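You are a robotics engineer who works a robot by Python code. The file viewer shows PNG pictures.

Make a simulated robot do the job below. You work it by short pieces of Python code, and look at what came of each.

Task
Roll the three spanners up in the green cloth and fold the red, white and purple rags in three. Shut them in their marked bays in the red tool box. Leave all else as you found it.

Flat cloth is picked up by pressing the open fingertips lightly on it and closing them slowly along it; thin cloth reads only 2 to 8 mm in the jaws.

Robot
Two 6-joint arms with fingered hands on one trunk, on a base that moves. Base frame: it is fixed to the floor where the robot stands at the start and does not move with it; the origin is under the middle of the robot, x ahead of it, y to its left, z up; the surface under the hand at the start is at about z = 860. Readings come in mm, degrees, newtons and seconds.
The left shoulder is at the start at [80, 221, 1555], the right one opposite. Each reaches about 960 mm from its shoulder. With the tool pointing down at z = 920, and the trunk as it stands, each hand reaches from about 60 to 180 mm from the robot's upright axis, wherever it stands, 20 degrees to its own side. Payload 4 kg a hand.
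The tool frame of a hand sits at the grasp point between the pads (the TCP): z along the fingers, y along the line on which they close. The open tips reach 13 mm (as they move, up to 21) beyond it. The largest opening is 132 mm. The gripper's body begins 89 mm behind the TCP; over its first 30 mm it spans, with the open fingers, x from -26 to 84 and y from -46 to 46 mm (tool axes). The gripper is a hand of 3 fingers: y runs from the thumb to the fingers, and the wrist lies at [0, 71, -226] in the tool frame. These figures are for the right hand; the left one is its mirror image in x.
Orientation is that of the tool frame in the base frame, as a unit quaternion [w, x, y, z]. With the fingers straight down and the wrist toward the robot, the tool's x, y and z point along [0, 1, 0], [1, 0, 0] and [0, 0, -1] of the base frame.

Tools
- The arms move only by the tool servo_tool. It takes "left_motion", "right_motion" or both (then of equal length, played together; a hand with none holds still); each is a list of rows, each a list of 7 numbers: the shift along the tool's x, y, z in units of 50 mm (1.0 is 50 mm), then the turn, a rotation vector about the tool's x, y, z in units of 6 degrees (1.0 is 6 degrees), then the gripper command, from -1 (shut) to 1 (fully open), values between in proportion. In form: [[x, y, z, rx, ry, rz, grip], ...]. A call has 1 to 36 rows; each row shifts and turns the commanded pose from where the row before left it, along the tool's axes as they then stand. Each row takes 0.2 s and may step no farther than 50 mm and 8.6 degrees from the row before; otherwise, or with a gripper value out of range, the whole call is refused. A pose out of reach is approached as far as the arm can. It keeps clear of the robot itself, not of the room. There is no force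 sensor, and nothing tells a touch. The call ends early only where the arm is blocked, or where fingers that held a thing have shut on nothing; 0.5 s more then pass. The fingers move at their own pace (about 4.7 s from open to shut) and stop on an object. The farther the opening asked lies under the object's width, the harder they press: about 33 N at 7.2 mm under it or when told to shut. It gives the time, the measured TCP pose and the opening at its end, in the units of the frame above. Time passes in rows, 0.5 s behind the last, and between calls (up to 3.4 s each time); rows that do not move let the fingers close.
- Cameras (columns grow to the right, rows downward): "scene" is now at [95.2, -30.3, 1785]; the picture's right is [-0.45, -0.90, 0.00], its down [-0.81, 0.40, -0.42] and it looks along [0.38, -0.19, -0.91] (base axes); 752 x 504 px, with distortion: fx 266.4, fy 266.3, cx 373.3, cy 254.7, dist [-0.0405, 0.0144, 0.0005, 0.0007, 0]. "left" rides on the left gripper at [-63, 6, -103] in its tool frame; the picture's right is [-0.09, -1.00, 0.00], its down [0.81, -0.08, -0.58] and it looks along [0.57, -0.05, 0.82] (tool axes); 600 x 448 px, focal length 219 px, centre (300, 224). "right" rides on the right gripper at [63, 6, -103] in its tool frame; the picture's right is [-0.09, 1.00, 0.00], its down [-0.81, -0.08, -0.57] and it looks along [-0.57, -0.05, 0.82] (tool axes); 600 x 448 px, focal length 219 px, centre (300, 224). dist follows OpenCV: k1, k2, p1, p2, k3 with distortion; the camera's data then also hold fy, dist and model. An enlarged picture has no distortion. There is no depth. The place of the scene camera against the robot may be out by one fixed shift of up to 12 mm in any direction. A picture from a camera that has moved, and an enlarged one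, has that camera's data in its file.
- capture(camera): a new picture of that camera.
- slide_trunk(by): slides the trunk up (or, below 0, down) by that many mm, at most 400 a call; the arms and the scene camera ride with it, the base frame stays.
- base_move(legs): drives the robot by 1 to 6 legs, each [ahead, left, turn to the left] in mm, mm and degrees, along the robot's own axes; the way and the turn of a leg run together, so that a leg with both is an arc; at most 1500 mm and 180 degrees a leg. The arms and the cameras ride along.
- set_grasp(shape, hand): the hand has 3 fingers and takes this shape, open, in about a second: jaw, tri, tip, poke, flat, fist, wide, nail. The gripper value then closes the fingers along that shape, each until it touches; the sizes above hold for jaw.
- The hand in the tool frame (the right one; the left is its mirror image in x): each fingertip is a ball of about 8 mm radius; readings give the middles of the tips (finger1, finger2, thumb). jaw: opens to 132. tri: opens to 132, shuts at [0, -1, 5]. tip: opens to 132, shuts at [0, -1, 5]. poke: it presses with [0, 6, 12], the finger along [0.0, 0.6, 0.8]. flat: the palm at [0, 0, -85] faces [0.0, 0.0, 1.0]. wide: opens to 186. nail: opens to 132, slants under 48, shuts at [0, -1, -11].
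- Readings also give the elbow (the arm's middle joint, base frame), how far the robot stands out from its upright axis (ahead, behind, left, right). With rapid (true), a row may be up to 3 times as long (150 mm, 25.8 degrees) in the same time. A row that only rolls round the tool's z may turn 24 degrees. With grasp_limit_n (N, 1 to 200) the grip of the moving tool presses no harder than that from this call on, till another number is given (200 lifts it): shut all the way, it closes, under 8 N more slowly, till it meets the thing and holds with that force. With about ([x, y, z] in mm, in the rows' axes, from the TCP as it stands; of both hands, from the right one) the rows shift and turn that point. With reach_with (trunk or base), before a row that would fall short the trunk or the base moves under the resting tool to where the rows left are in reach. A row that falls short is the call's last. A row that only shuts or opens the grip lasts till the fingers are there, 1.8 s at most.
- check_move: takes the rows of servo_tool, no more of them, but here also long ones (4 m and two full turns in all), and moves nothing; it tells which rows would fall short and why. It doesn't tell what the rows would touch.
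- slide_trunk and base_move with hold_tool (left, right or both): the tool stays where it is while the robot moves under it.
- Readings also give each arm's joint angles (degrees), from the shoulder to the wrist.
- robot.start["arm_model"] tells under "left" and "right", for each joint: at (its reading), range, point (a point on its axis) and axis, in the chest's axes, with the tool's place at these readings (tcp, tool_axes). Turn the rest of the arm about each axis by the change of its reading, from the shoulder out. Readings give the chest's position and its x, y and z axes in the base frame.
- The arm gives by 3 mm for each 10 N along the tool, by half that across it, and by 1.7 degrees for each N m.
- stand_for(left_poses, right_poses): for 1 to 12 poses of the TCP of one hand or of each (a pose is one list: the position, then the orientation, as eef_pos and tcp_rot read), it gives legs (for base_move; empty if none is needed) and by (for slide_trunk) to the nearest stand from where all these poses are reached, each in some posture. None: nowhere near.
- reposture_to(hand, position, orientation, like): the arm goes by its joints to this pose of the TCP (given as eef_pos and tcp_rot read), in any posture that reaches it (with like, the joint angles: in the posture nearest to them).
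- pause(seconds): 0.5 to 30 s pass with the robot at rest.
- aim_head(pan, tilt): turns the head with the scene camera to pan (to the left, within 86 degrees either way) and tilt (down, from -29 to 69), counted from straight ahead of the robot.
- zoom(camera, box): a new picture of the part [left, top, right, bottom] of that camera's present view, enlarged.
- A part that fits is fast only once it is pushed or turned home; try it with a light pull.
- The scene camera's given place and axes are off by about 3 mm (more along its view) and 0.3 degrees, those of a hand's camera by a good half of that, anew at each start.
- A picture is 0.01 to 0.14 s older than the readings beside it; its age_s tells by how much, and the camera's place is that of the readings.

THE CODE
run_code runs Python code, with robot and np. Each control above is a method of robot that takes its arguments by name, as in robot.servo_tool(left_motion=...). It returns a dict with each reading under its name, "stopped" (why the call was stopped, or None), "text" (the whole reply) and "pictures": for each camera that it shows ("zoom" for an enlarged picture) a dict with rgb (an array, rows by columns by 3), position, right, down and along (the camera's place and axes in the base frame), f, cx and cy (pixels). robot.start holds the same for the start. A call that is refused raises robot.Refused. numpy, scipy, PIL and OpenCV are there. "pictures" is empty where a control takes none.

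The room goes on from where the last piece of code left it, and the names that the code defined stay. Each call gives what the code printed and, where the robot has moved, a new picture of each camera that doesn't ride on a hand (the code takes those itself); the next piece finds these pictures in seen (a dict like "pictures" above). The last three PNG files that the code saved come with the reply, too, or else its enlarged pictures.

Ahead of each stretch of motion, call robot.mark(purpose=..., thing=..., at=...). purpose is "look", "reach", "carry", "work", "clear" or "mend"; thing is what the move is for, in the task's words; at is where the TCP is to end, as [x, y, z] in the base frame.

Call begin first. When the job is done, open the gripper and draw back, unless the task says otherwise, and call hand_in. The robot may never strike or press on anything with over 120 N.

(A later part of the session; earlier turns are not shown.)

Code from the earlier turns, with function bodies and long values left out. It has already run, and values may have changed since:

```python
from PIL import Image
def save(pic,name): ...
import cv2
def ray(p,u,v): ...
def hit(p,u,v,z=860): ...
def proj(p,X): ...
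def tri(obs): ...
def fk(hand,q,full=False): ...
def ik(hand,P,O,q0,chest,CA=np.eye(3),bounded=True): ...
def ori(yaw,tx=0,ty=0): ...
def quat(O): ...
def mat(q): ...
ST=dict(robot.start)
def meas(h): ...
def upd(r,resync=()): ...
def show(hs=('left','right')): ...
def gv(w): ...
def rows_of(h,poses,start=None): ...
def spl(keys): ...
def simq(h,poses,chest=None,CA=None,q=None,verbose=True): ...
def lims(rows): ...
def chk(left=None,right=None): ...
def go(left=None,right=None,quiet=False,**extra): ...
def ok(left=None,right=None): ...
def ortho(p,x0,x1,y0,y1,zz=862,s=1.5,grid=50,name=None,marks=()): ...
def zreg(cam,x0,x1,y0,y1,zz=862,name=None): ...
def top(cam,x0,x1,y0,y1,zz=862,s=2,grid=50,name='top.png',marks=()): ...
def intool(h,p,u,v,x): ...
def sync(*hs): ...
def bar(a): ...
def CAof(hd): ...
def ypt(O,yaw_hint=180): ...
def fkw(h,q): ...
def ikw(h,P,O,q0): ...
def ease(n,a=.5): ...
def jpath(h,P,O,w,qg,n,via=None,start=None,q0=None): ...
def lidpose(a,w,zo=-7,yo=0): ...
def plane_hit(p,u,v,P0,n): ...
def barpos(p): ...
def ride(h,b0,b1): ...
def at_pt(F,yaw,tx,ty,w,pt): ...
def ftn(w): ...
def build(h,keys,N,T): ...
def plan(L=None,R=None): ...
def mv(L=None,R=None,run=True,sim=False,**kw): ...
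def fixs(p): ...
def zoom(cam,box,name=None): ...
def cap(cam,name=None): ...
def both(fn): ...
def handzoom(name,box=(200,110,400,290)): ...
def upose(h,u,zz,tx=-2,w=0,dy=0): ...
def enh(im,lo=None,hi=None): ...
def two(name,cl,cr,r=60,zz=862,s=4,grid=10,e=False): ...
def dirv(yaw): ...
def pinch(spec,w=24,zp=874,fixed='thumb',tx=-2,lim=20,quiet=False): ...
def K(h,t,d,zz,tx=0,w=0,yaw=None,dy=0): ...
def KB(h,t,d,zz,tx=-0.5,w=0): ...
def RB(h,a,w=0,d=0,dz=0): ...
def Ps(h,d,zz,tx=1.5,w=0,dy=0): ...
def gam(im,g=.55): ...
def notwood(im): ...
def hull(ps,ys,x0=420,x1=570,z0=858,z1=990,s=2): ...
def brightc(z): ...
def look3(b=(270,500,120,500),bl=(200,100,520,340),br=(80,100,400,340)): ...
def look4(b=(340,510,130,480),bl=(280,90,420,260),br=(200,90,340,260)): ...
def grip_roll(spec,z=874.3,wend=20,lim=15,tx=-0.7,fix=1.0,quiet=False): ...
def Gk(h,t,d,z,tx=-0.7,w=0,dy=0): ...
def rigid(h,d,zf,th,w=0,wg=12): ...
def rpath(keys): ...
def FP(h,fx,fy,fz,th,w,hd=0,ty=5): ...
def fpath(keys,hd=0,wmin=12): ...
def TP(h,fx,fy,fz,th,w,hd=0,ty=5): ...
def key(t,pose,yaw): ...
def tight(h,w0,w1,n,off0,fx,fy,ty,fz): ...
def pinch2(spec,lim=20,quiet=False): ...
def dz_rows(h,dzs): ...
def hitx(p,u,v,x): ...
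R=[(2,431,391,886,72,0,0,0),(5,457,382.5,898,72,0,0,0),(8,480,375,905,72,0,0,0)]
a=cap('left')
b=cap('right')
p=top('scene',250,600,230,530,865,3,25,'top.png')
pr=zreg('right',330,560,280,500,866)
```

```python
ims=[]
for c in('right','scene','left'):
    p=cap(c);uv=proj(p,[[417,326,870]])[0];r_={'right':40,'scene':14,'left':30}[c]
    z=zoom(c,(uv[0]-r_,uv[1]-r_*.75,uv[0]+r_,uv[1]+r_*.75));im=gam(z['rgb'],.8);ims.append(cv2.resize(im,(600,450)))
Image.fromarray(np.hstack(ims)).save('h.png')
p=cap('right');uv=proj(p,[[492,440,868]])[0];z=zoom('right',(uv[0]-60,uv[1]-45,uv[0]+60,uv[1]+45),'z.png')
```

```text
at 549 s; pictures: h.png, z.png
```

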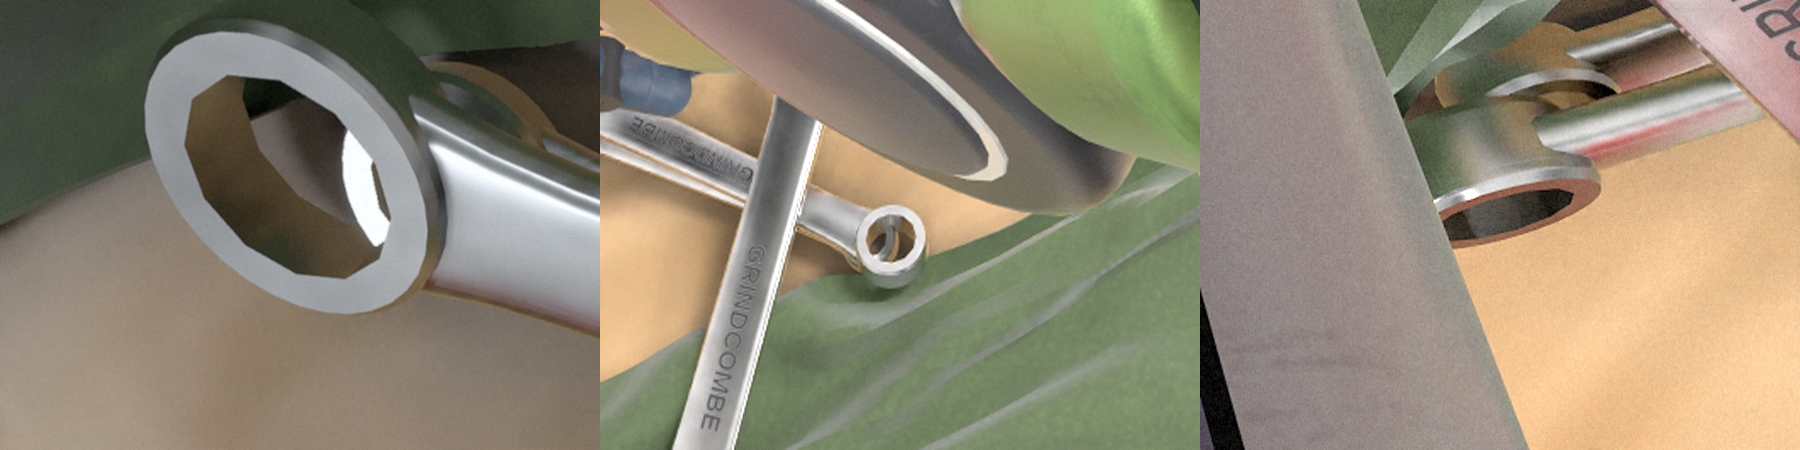

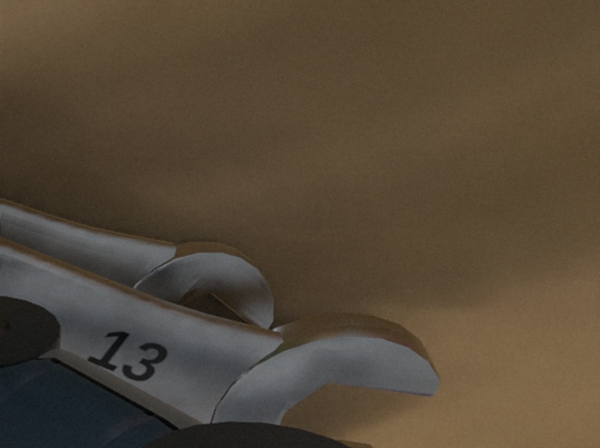

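```python
zl=zoom('left',(490,290,570,350));zr=zoom('right',(225,175,305,235))
Image.fromarray(np.hstack([gam(zl['rgb'],.8),gam(zr['rgb'],.8)])).save('h.png');print(zl['rgb'].shape,zr['rgb'].shape)
```

```text
(448, 600, 3) (448, 600, 3)
at 553 s; pictures: h.png
```

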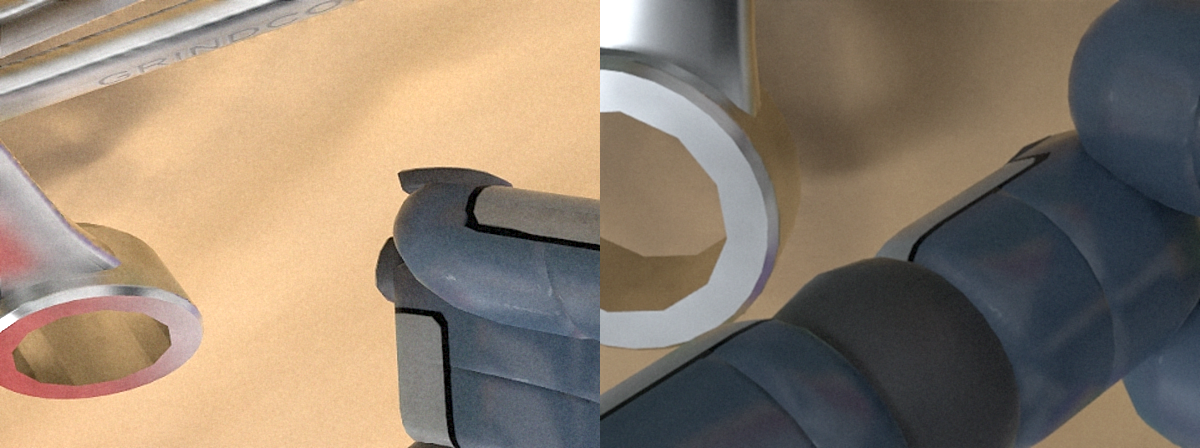

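```python
print(tri([(zl,92,346),(zr,32,200)]))
a=cap('left');b=cap('right');Image.fromarray(np.hstack([gam(a['rgb'],.7),gam(b['rgb'],.7)])).save('h.png')
p=top('scene',250,600,230,530,868,3,25,'top.png')
q=simq('right',[(np.array([480,320,z]),ori(52),40) for z in(905,895,885,880)])
q=simq('right',[(np.array([x,y,885]),ori(yw),40) for x,y,yw in((520,290,52),(570,240,40),(600,170,20),(605,140,10))],q=q)
```

```text
(array([466.9, 326.6, 881.4]), [0.20578817400381585, 0.20578817400375699])
1 [480 320 905] [-31.1  49.8   0.    1.  -10.1 -91.2 -12.5] e7 dq11
2 [480 320 895] [-31.1  49.    0.    1.  -10.1 -89.5 -12.3] e3 dq2
3 [480 320 885] [-31.1  45.5   0.    7.  -10.1 -91.4 -12.7] e0 dq6
4 [480 320 880] [-31.1  42.7   0.   12.1 -10.1 -93.3 -13.1] e2 dq5
1 [520 290 885] [-26.1  43.7   0.   12.1 -13.1 -92.1 -17.1] e8 dq5
2 [570 240 885] [-17.9  44.6   0.   12.1 -10.8 -90.8 -13.9] e22 dq8
3 [600 170 885] [ -8.3  45.    0.   12.1  -4.2 -91.   -5.5] e29 dq10
4 [605 140 885] [ -4.2  45.    0.   12.1  -0.4 -91.3  -0.7] e29 dq5
at 556 s; pictures: h.png, top.png
```

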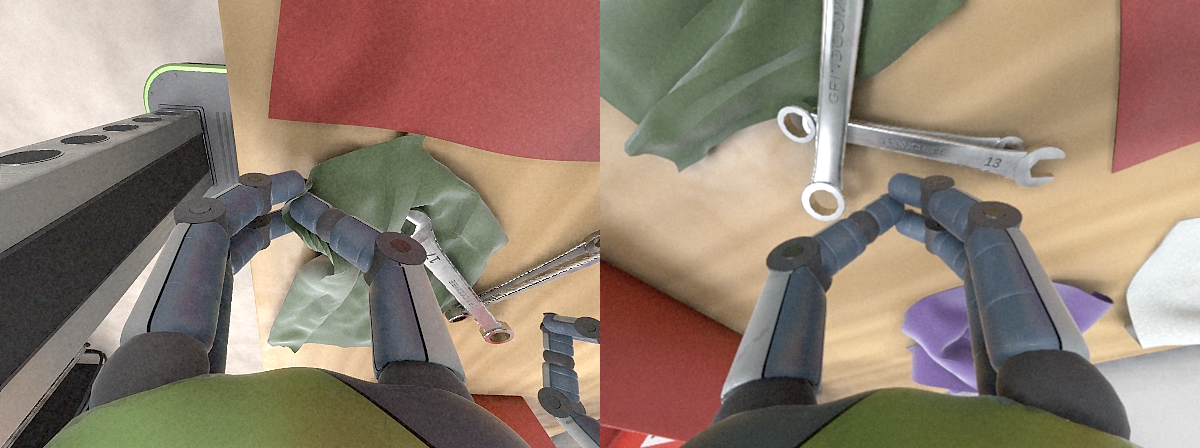

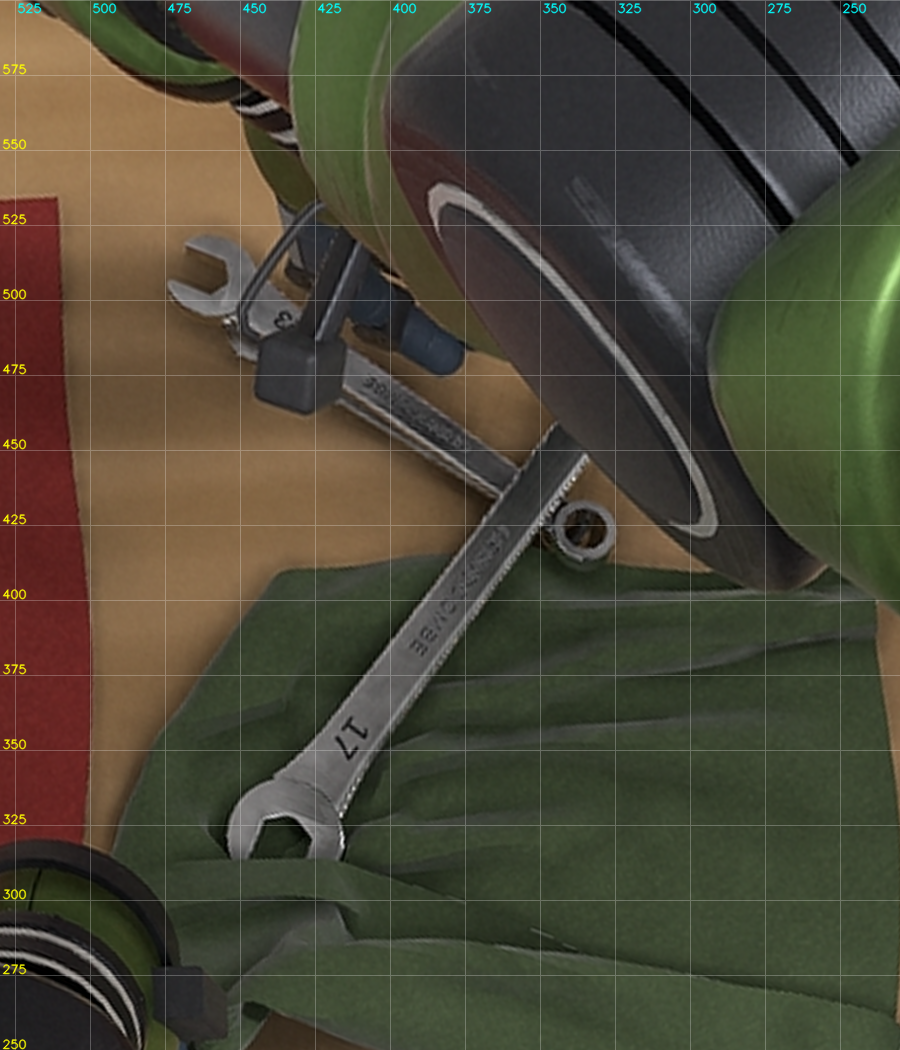

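```python
ch=np.array(ST['chest position'])
for d in(90,130):
    c2=ch-[0,0,d];print(d)
    q=simq('right',[(np.array([x,y,z]),ori(yw),40) for x,y,z,yw in((466,324,925,53),(466,324,880,53),(520,283,880,53),(590,232,880,53),(660,190,880,55))],chest=c2,q=[-35,35,0,45,-12,-110,-15])
    q=simq('left',[(np.array([230,462,905]),ori(-177,-1),0)],chest=c2)
```

```text
90
1 [466 324 925] [ -32.5   57.4    0.     1.   -10.2 -109.   -14.5] e54 dq44
2 [466 324 880] [ -32.5   54.1    0.     1.    -9.9 -102.3  -13.6] e38 dq7
3 [520 283 880] [-25.7  55.    0.    1.  -14.1 -99.4 -19.2] e26 dq7
4 [590 232 880] [-18.   56.4   0.    1.  -18.7 -94.2 -25.2] e5 dq8
5 [660 190 880] [-12.2  52.6   0.   12.1 -23.2 -93.2 -33.1] e22 dq11
1 [230 462 905] [ -23.1  -40.9    0.   128.2  -16.9  -51.6 -152.6] e0 dq17
130
1 [466 324 925] [ -32.4   60.2    0.     1.   -10.5 -114.   -15.6] e67 dq44
2 [466 324 880] [ -32.5   57.     0.     1.   -10.1 -108.3  -14.4] e52 dq6
3 [520 283 880] [ -25.7   57.9    0.     1.   -14.3 -105.3  -20.4] e40 dq7
4 [590 232 880] [ -18.    59.4    0.     1.   -18.9 -100.   -26.7] e18 dq8
5 [660 190 880] [-12.2  55.6   0.   12.1 -23.4 -98.7 -34.9] e8 dq11
1 [230 462 905] [ -23.1  -41.6    0.   135.2  -15.7  -57.6 -154.7] e0 dq23
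at 556 s; pictures: none, as the robot has not moved
```

```python
robot.mark(purpose='mend',thing='green cloth, fold over the 17 spanner',at=[208,466,965])
L=[(3,222,464,935,-177,-6,0,0),(6,208,466,965,-177,-14,0,0)]
R=[(6,470,345,935,85,0,0,40)]
if mv(L,R,run=False,sim=True): mv(L,R)
a=cap('left');b=cap('right');Image.fromarray(np.hstack([gam(a['rgb'],.7),gam(b['rgb'],.7)])).save('h.png')
p=top('scene',180,580,180,530,865,2.5,25,'top.png')
```

```text
left max err 0.0 max dq 5 qmin [ -22.2  -37.4    0.   113.3  -18.6  -61.9 -162.9] qmax [ -17.   -35.8    0.   122.6   -7.5  -41.7 -149.7]
right max err 25.8 max dq 6 qmin [-37.8  49.5   0.    1.  -25.6 -90.3 -33.8] qmax [-37.7  51.6   0.    4.  -19.5 -88.  -24.8]
ok 6
t 559.2 stopped None base [-11.3, 268.5, 5.0] chest [-9.6, 269.5, 1583.2]
left [207.2 469.6 965.6] err [-0.8  3.6  0.6] rot err [-0.   0.3 -0.5] w 1.2 q [-15.6, -36.6, 0.0, 123.3, -6.5, -61.7, -165.0] tips [[-12.0, 6.9, 4.7], [12.0, 6.4, 4.1], [0.5, -3.3, 0.2]]
right [468.9 342.9 936.1] err [-1.1 -2.1  1.1] rot err [-0.1 -0.3 -0.2] w 39.4 q [-37.9, 25.6, 0.0, 53.9, -27.4, -109.2, -43.9] tips [[12.1, 27.3, 4.8], [-11.7, 28.1, 5.8], [-0.6, -28.4, 3.8]]
at 560 s; pictures: scene, h.png, top.png
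```

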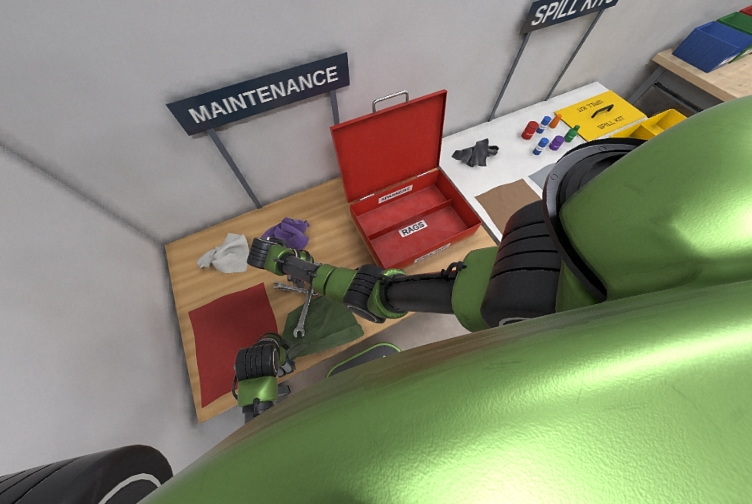

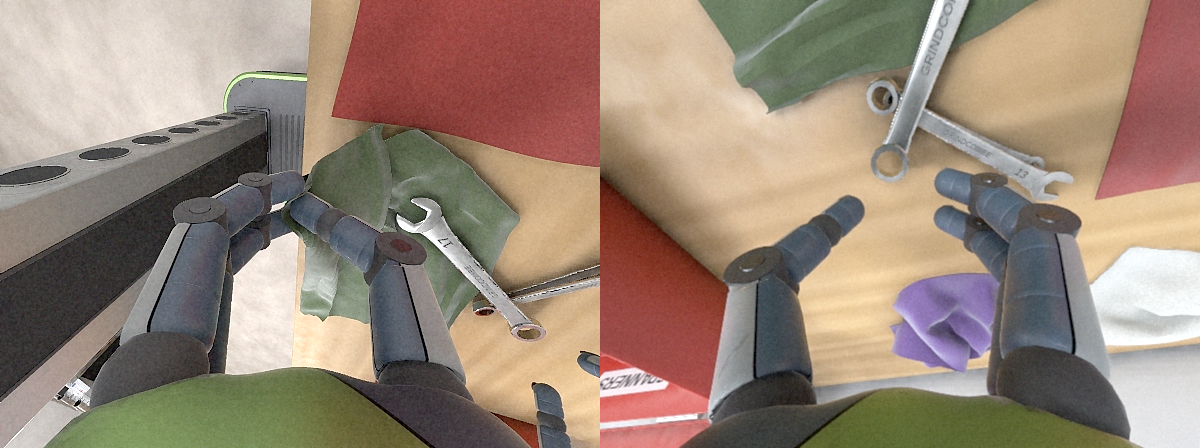

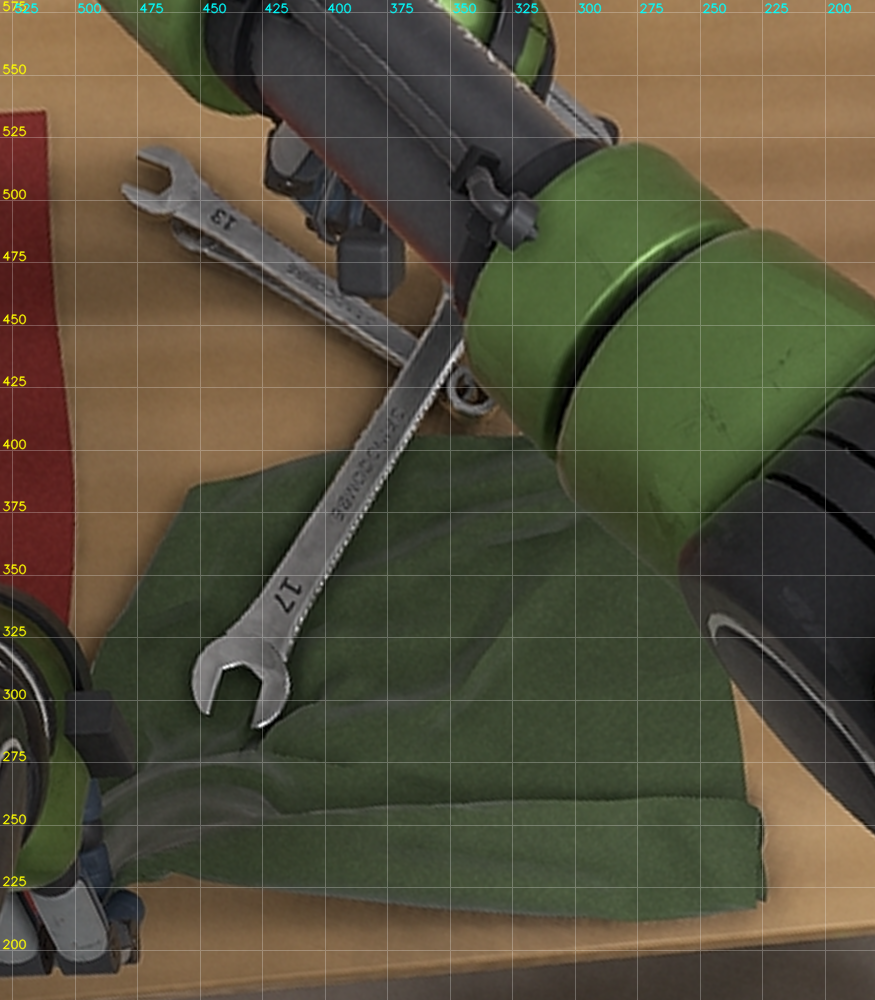

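```python
a=zoom('left',(290,100,550,295))['rgb'];Image.fromarray(gam(a,.8)).resize((1200,896),Image.BICUBIC).save('h.png')
p=zreg('scene',200,420,215,520,865);im=ortho(p,190,430,205,520,863,4,0)
g=im.astype(float);Image.fromarray(np.clip((g-25)*3.2,0,255).astype(np.uint8)).save('o.png')
```

```text
at 564 s; pictures: h.png, o.png
```

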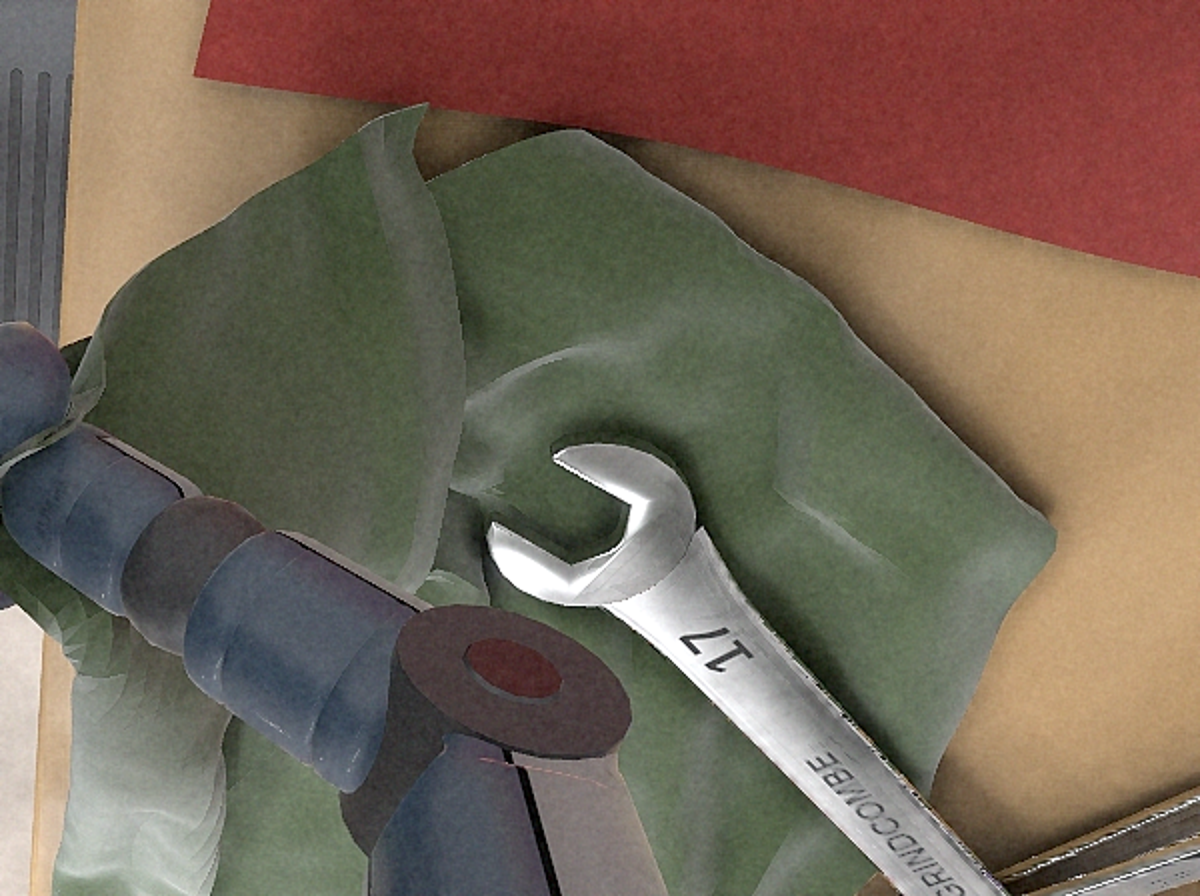

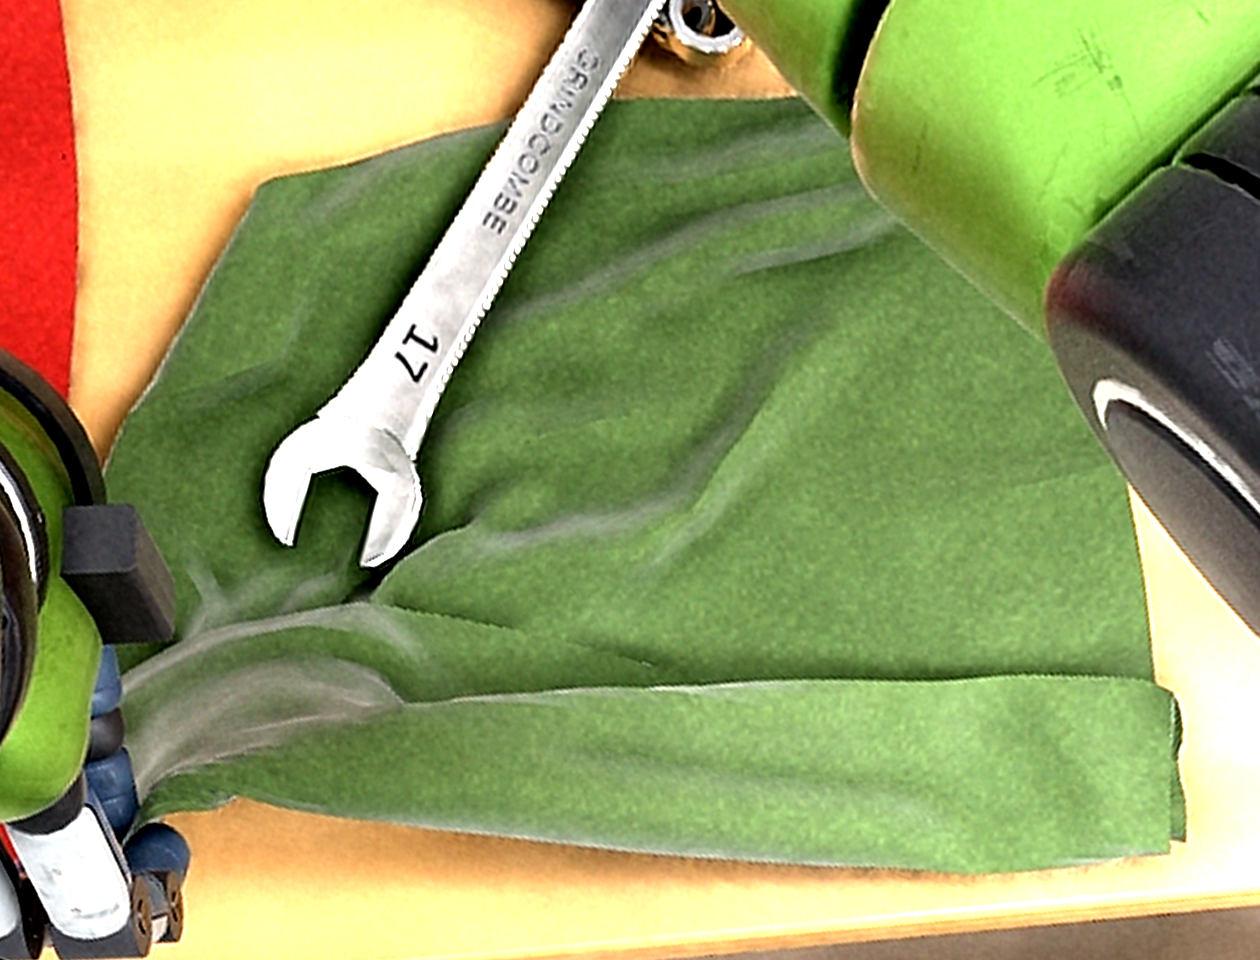

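```python
zl=zoom('left',(487,300,567,360));zr=zoom('right',(250,131,330,191))
Image.fromarray(np.hstack([gam(zl['rgb'],.8),gam(zr['rgb'],.8)])).save('h.png')
print([ (j['range']) for j in robot.start['arm_model']['right']['joints']] if 'joints' in robot.start['arm_model']['right'] else robot.start['arm_model']['right'].keys())
```

```text
dict_keys(['at', 'range', 'point', 'axis', 'slides', 'tcp', 'tool_axes'])
at 567 s; pictures: h.png
```

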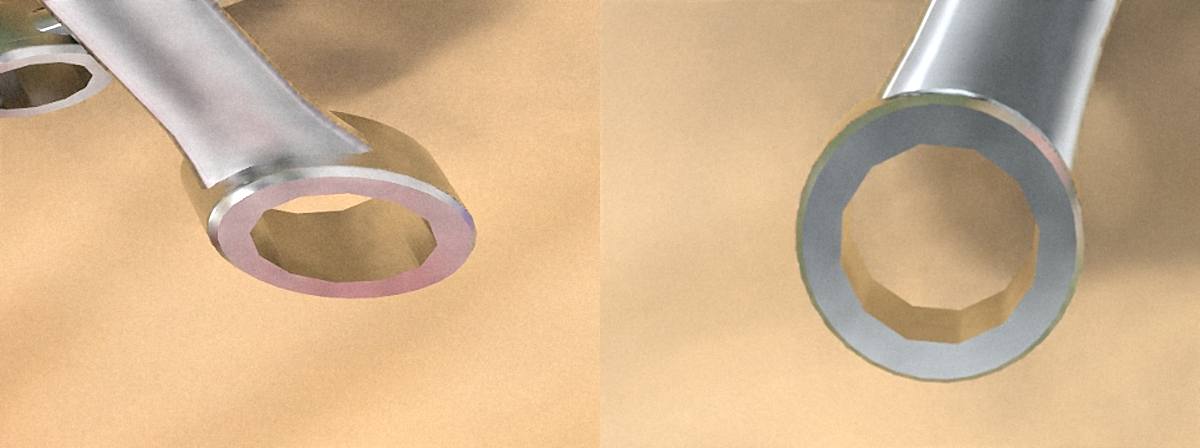

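```python
X,e=tri([(zl,343,237),(zr,339,243)]);print(X,e,robot.start['arm_model']['right']['range'])
def tipkey(t,F,yaw,tx,ty,w,pt):
    O=ori(yaw,tx,ty);return (t,*(np.array(F,float)-O@np.array(pt,float)),yaw,tx,ty,w)
w=30;f1=[12,w/2+8.3,5]
robot.mark(purpose='reach',thing='17 spanner, by its ring',at=[X[0]+25,X[1],X[2]+20])
R=[tipkey(4,[X[0]+4,X[1]+6,925],116,5,0,34,f1),tipkey(9,[X[0],X[1],X[2]+16],150,10,0,w,f1)]
if mv(None,R,run=False,sim=True): mv(None,R)
zl=zoom('left',(467,280,587,370));zr=zoom('right',(230,120,370,225))
Image.fromarray(np.hstack([gam(zl['rgb'],.8),gam(zr['rgb'],.8)])).save('h.png')
P,O=meas('right');print('tip',P+O@np.array(ST['right_fingertips'][0]))
```

```text
[461.1 339.6 880. ] [0.15192137219919805, 0.15192137219928656] [[-107.0, 107.0], [-66.0, 124.0], [0.0, 0.0], [2.0, 147.0], [-164.0, 164.0], [-113.0, 113.0], [-172.0, 172.0]]
right max err 0.0 max dq 7 qmin [ -42.7   14.7    0.    52.   -51.7 -105.2  -87.4] qmax [-37.9  26.3   0.   61.9 -31.6 -72.  -51.3]
ok 9
t 569.6 stopped None base [-11.3, 268.5, 5.0] chest [-10.1, 269.3, 1583.2]
right [485.2 336.9 906.1] err [-1.  -2.   1.1] rot err [-0.1  0.  -0. ] w 30.6 q [-43.0, 13.9, 0.0, 63.5, -51.7, -72.8, -87.8] tips [[11.1, 23.8, 6.3], [-12.3, 23.4, 4.9], [0.5, -24.5, 3.5]]
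tip [460.3 338.5 895.8]
at 570 s; pictures: scene, h.png
```

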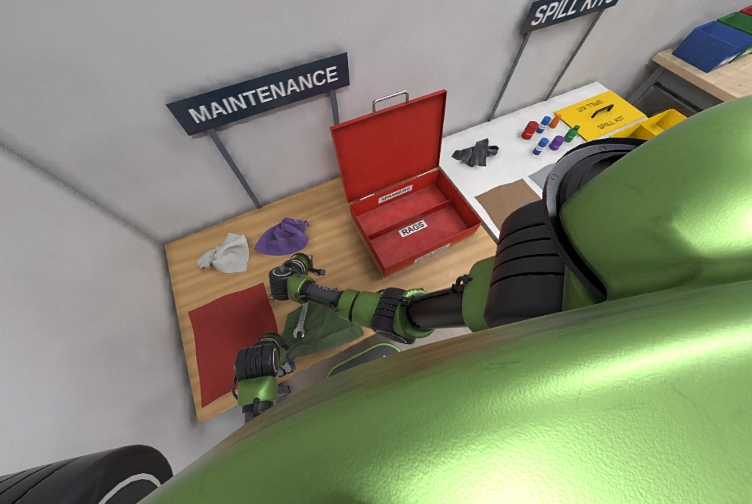

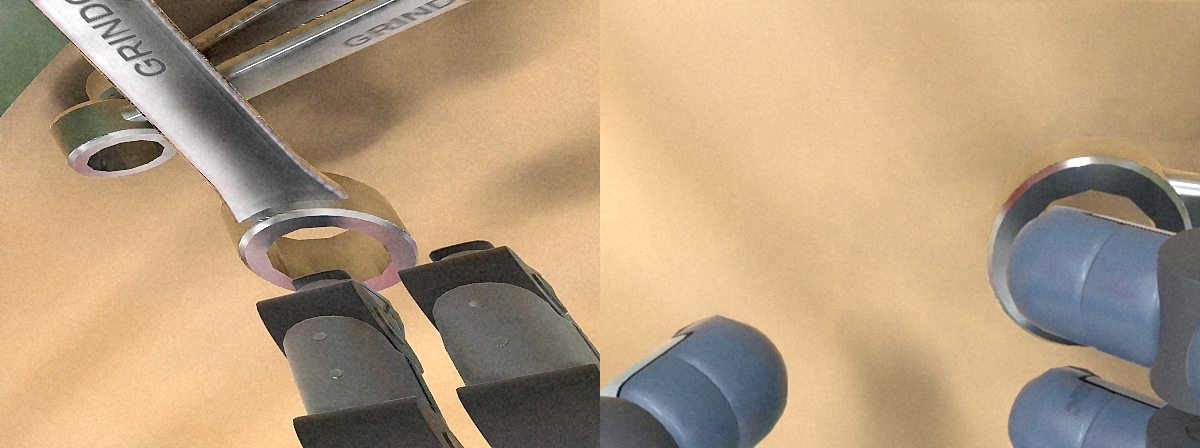

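```python
robot.mark(purpose='mend',thing='17 spanner, drawn aside by its ring',at=[635,182,885])
R=[tipkey(2,[462,340.5,882],150,10,0,w,f1),tipkey(4,[463,340,874.5],150,10,0,w,f1),tipkey(6,[475,333,874.5],150,10,0,w,f1),tipkey(11,[555,287,874.5],150,10,0,w,f1),tipkey(15,[602,240,874.5],147,10,2,w,f1),tipkey(18,[618,190,874.5],145,10,4,w,f1)]
if mv(None,R,run=False,sim=True): mv(None,R)
a=cap('left');b=cap('right');Image.fromarray(np.hstack([gam(a['rgb'],.7),gam(b['rgb'],.7)])).save('h.png')
p=top('scene',180,680,130,560,865,2,25,'top.png')
```

```text
right max err 0.0 max dq 5 qmin [-42.7  15.5   0.   23.7 -61.4 -71.  -87. ] qmax [-18.3  35.3   0.   59.3 -52.2 -50.4 -83.5]
ok 18
t 574.0 stopped None base [-11.3, 268.5, 5.0] chest [-9.3, 268.8, 1583.2]
right [642.8 185.4 884.8] err [-0.5 -2.1  2.2] rot err [ 0.1 -0.4 -0. ] w 30.8 q [-18.4, 30.9, 0.0, 32.6, -58.9, -52.4, -89.4] tips [[12.1, 22.8, 5.5], [-12.3, 23.4, 4.9], [0.5, -24.5, 3.5]]
at 574 s; pictures: scene, h.png, top.png
```

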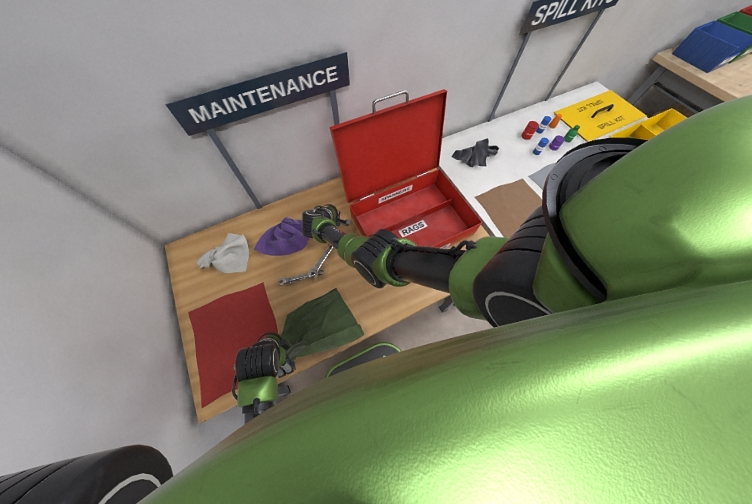

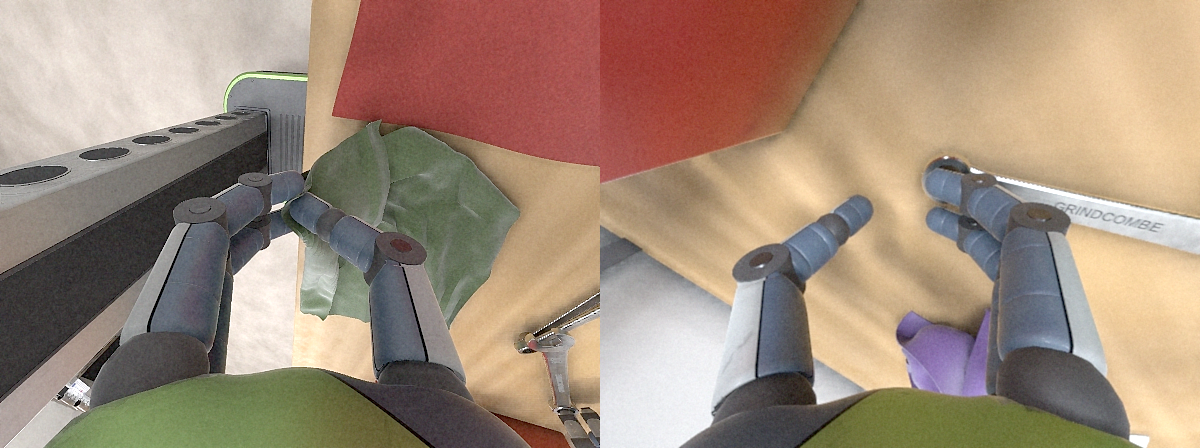

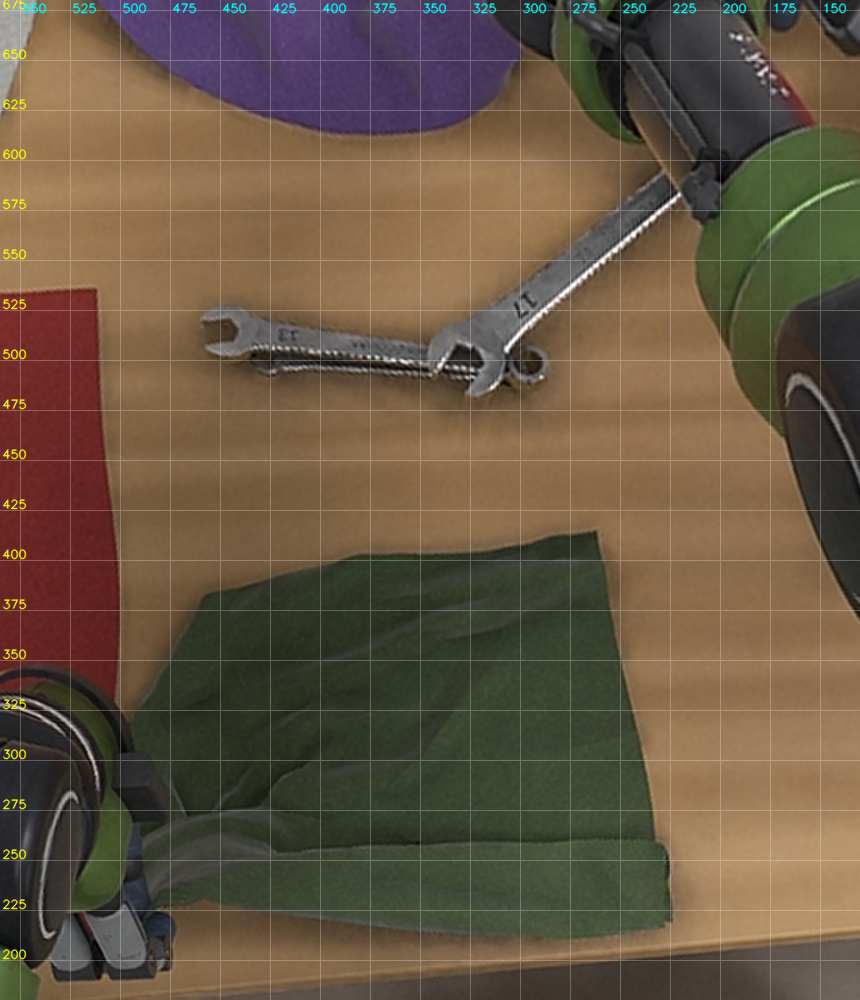

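```python
fm=lambda w:[0,w/2+8.3,5]
robot.mark(purpose='mend',thing='three spanners, pushed clear of the cloth',at=[573,362,882])
R=[tipkey(2,[616,193,900],147,10,4,w,f1),tipkey(5,[545,280,912],165,11,2,w,fm(w)),tipkey(8,[474,358,895],178,13,0,w,fm(w)),tipkey(10,[476,362,870.3],178,14,0,w,fm(w)),tipkey(11,[484,362,869.6],178,14,0,w,fm(w)),tipkey(16,[550,362,869.6],178,14,0,w,fm(w))]
if mv(None,R,run=False,sim=True): mv(None,R,quiet=True)
robot.mark(purpose='reach',thing='green cloth',at=[398,287,895])
R=[tipkey(2,[532,358,886],179,12,0,w,fm(w)),(7,398,287,897,186,-4,0,26)]
if mv(None,R,run=False,sim=True): mv(None,R)
a=cap('left');b=cap('right');Image.fromarray(np.hstack([gam(a['rgb'],.7),gam(b['rgb'],.7)])).save('h.png')
p=top('scene',180,680,130,560,865,2,25,'top.png')
b_=(350,450,235,335);Image.fromarray(gam(ortho(zreg('right',*b_,862),*b_,862,6,10),.7)).save('o.png')
```

```text
right max err 0.0 max dq 10 qmin [ -42.     9.     0.    35.9  -60.7  -55.1 -110.8] qmax [-18.5  30.3   0.   70.1 -48.6 -38.7 -93.1]
ok 16
right max err 0.0 max dq 7 qmin [ -36.    -4.5    0.    50.2  -55.8  -54.7 -135.8] qmax [ -35.5   20.1    0.    87.3  -24.3  -40.4 -103.2]
ok 7
t 580.7 stopped None base [-11.3, 268.5, 5.0] chest [-10.1, 269.1, 1583.2]
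right [397.3 285.3 898.3] err [-0.7 -1.7  1.3] rot err [ 0.2 -0.1 -0.1] w 24.8 q [-36.3, -5.4, 0.0, 88.6, -24.5, -54.9, -135.4] tips [[12.1, 20.4, 5.3], [-11.9, 21.0, 6.1], [-0.4, -22.4, 4.0]]
at 582 s; pictures: scene, h.png, top.png, o.png
```

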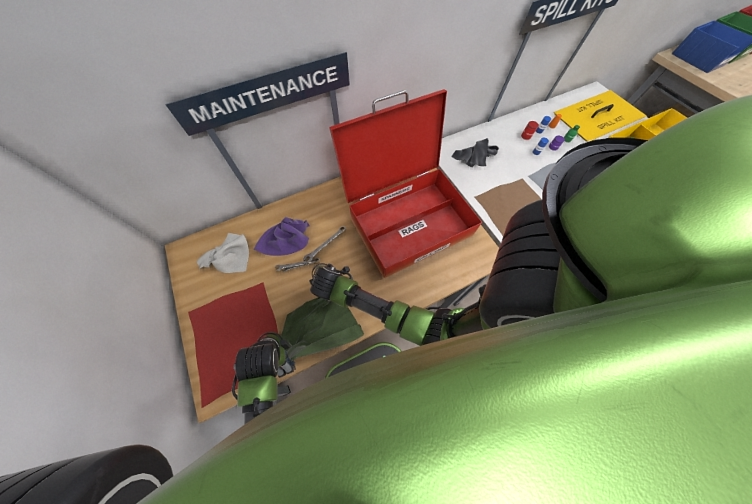

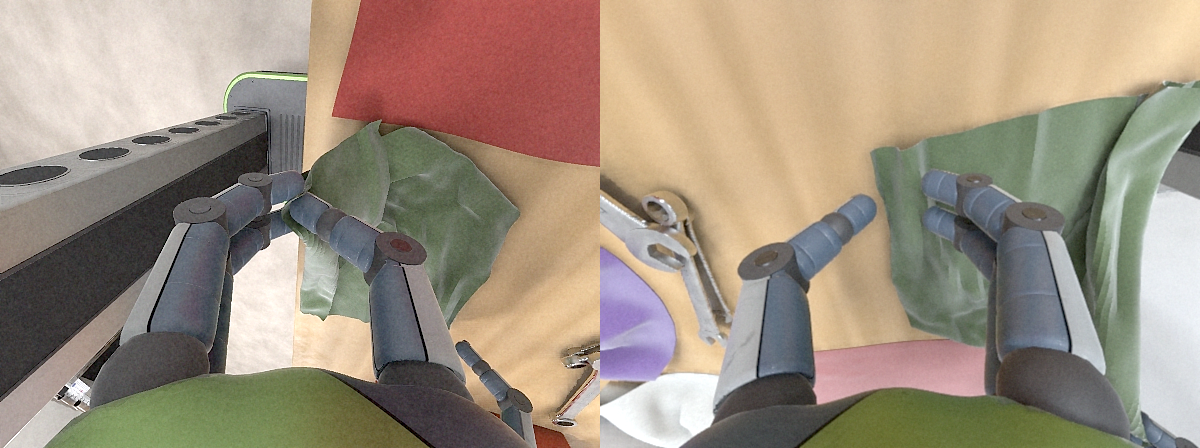

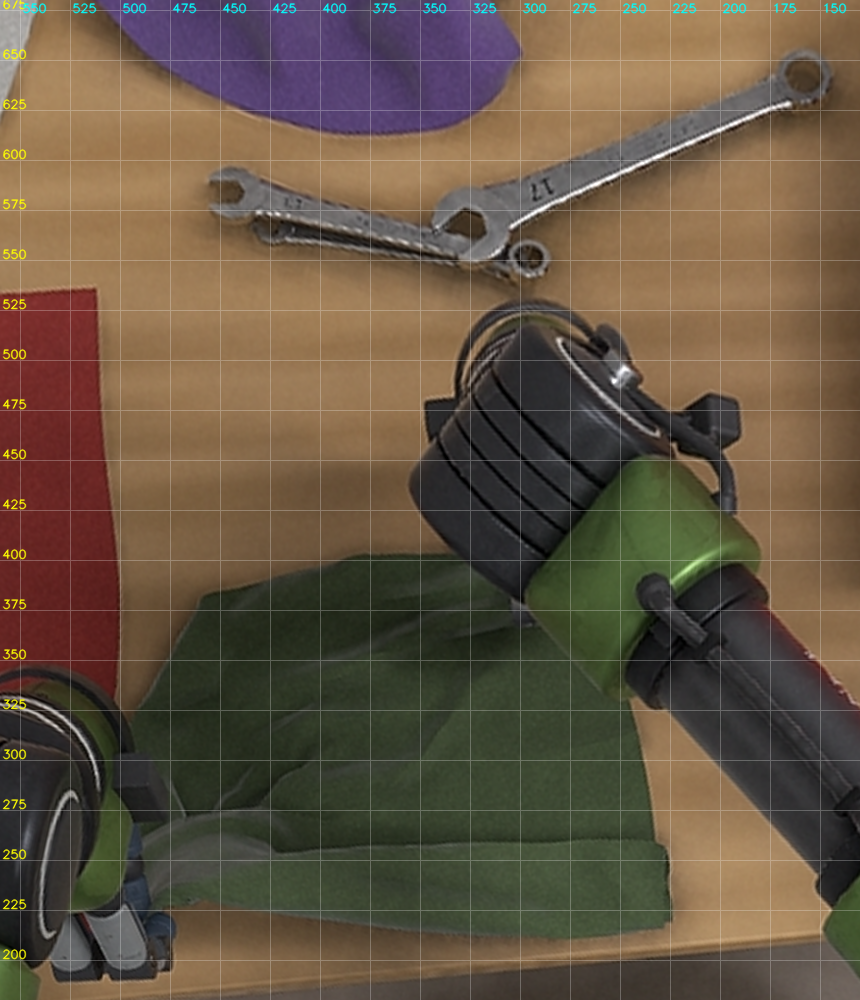

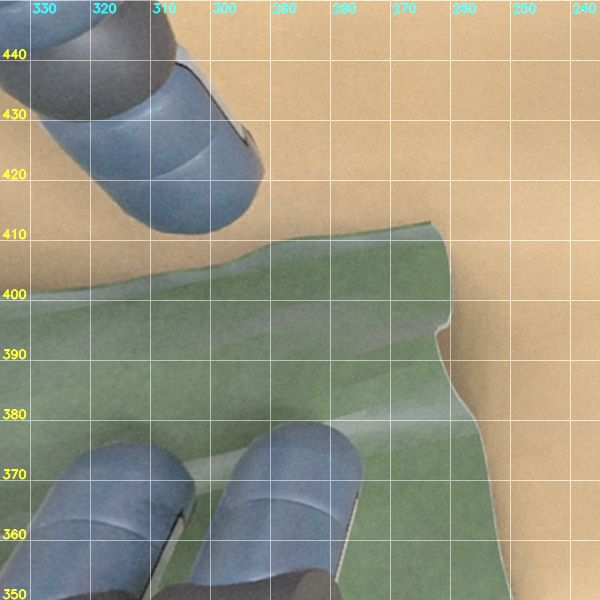

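```python
robot.mark(purpose='reach',thing='green cloth',at=[386,285,873])
r=pinch2({'right':dict(x=396,y=286,yaw=186,tx=-3,w=24,z=872.4,fix=-1)})
a=zoom('right',(200,110,400,260))['rgb'];Image.fromarray(gam(a,.7)).save('h.png')
```

```text
t 584.2 stopped None base [-11.3, 268.5, 5.0] chest [-10.7, 268.7, 1583.3]
right [384.5 283.3 873.8] err [-0.5 -1.5  1.4] rot err [ 0.2 -0.1 -0.2] w 7.0 q [-38.0, -6.4, 0.0, 85.2, -27.8, -51.0, -130.4] tips [[13.0, 6.9, 3.1], [-12.3, 7.1, 2.8], [-0.1, -4.6, 0.2]]
at 584 s; pictures: scene, h.png
```

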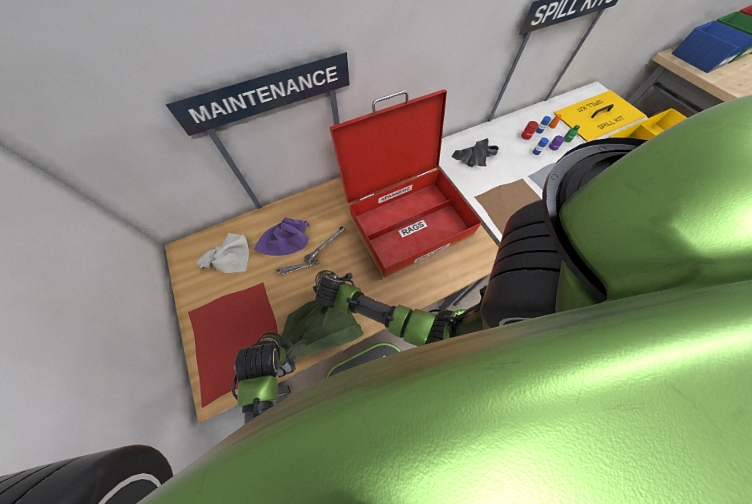

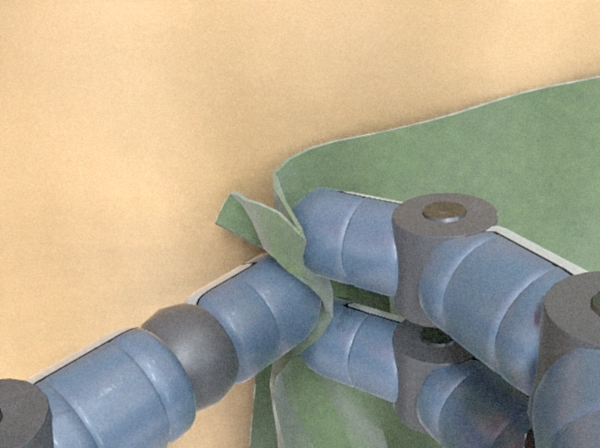

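```python
robot.mark(purpose='mend',thing='green cloth, corner folded under',at=[375,480,1080])
L=[(4,280,470,1015,-171,-8,0,0),(9,375,480,1080,-163,0,0,0)]
R=[(2,386,284,884,186,-3,0,0),(9,405,278,890,184,0,0,0)]
if mv(L,R,run=False,sim=True): mv(L,R)
a=cap('left');b=cap('right');Image.fromarray(np.hstack([gam(a['rgb'],.7),gam(b['rgb'],.7)])).save('h.png')
p=zreg('scene',180,560,200,560,900);Image.fromarray(gam(p['rgb'],.7)).save('z.png')
```

```text
left max err 0.0 max dq 3 qmin [ -15.8  -34.1    0.   123.9  -16.3  -75.3 -162.9] qmax [ -12.9  -16.     0.   128.    -7.8  -63.5 -156.2]
right max err 0.0 max dq 1 qmin [ -37.5   -6.     0.    85.4  -29.6  -52.6 -132.7] qmax [ -36.    -5.8    0.    87.1  -26.5  -51.1 -130.3]
ok 9
t 586.7 stopped None base [-11.2, 268.5, 5.0] chest [-9.5, 268.5, 1583.2]
left [ 373.8  481.5 1080.9] err [-1.2  1.5  0.9] rot err [ 0.1  0.1 -0.7] w 1.2 q [-12.6, -17.0, 0.0, 129.1, -15.6, -75.2, -157.3] tips [[-12.0, 6.9, 4.7], [12.0, 6.4, 4.1], [0.2, -2.0, -0.6]]
right [405.  275.8 891.1] err [ 0.  -2.2  1.1] rot err [ 0.1  0.1 -0.1] w 6.0 q [-36.2, -6.6, 0.0, 87.9, -29.7, -51.6, -130.1] tips [[11.9, 7.0, 3.6], [-11.8, 5.7, 2.3], [-0.1, -4.6, 0.2]]
at 587 s; pictures: scene, h.png, z.png
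```

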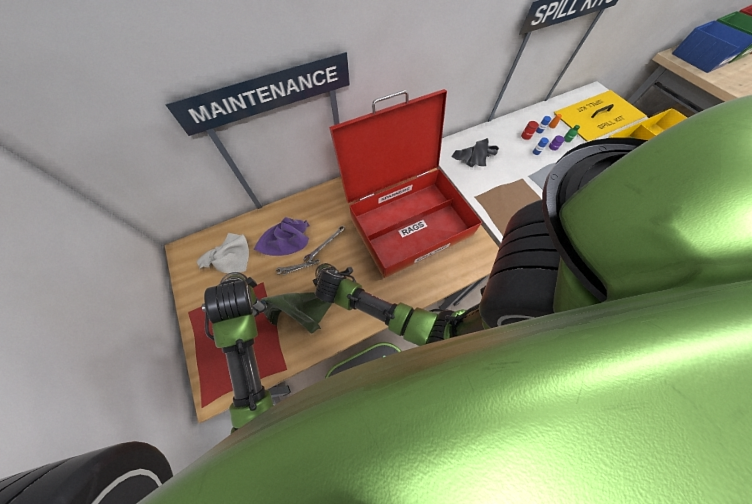

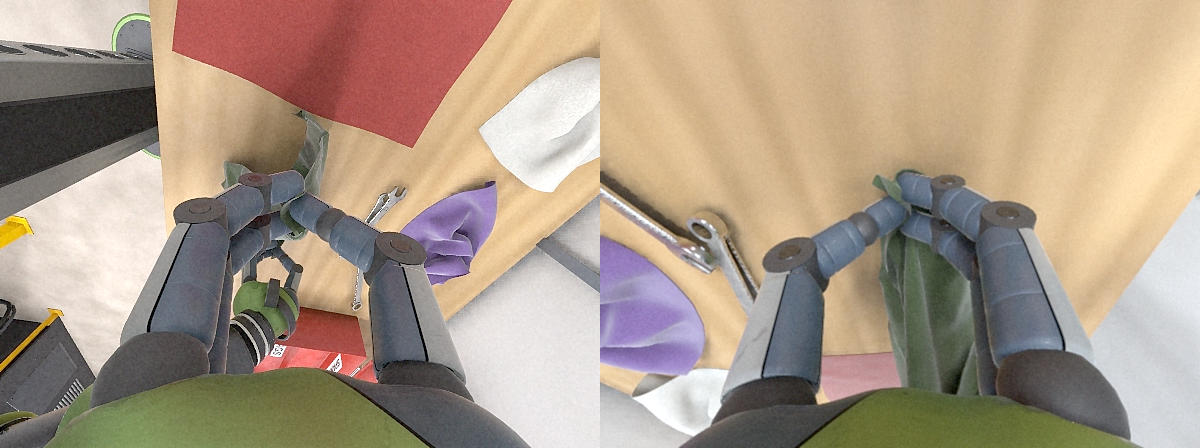

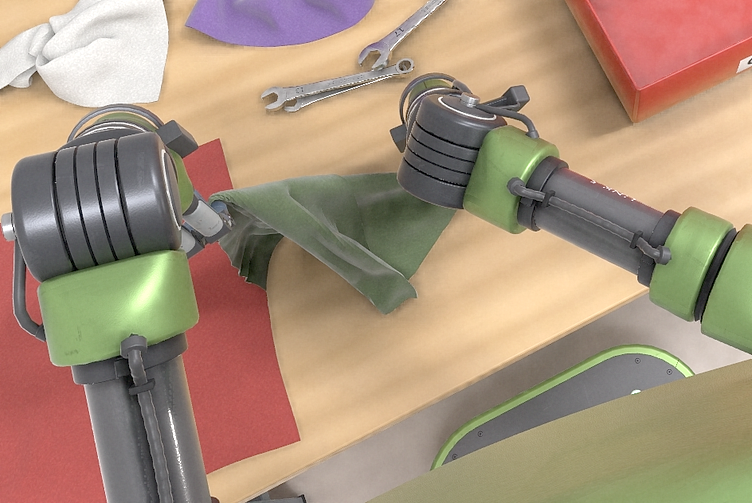

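```python
zl=zoom('left',(215,90,375,210));zr=zoom('right',(200,220,480,430))
Image.fromarray(np.hstack([gam(zl['rgb'],.7),gam(zr['rgb'],.7)])).save('h.png')
zs=zoom('scene',(250,280,340,340));Image.fromarray(gam(zs['rgb'],.55)).resize((1128,756),Image.BICUBIC).save('z.png')
```

```text
at 587 s; pictures: h.png, z.png
```

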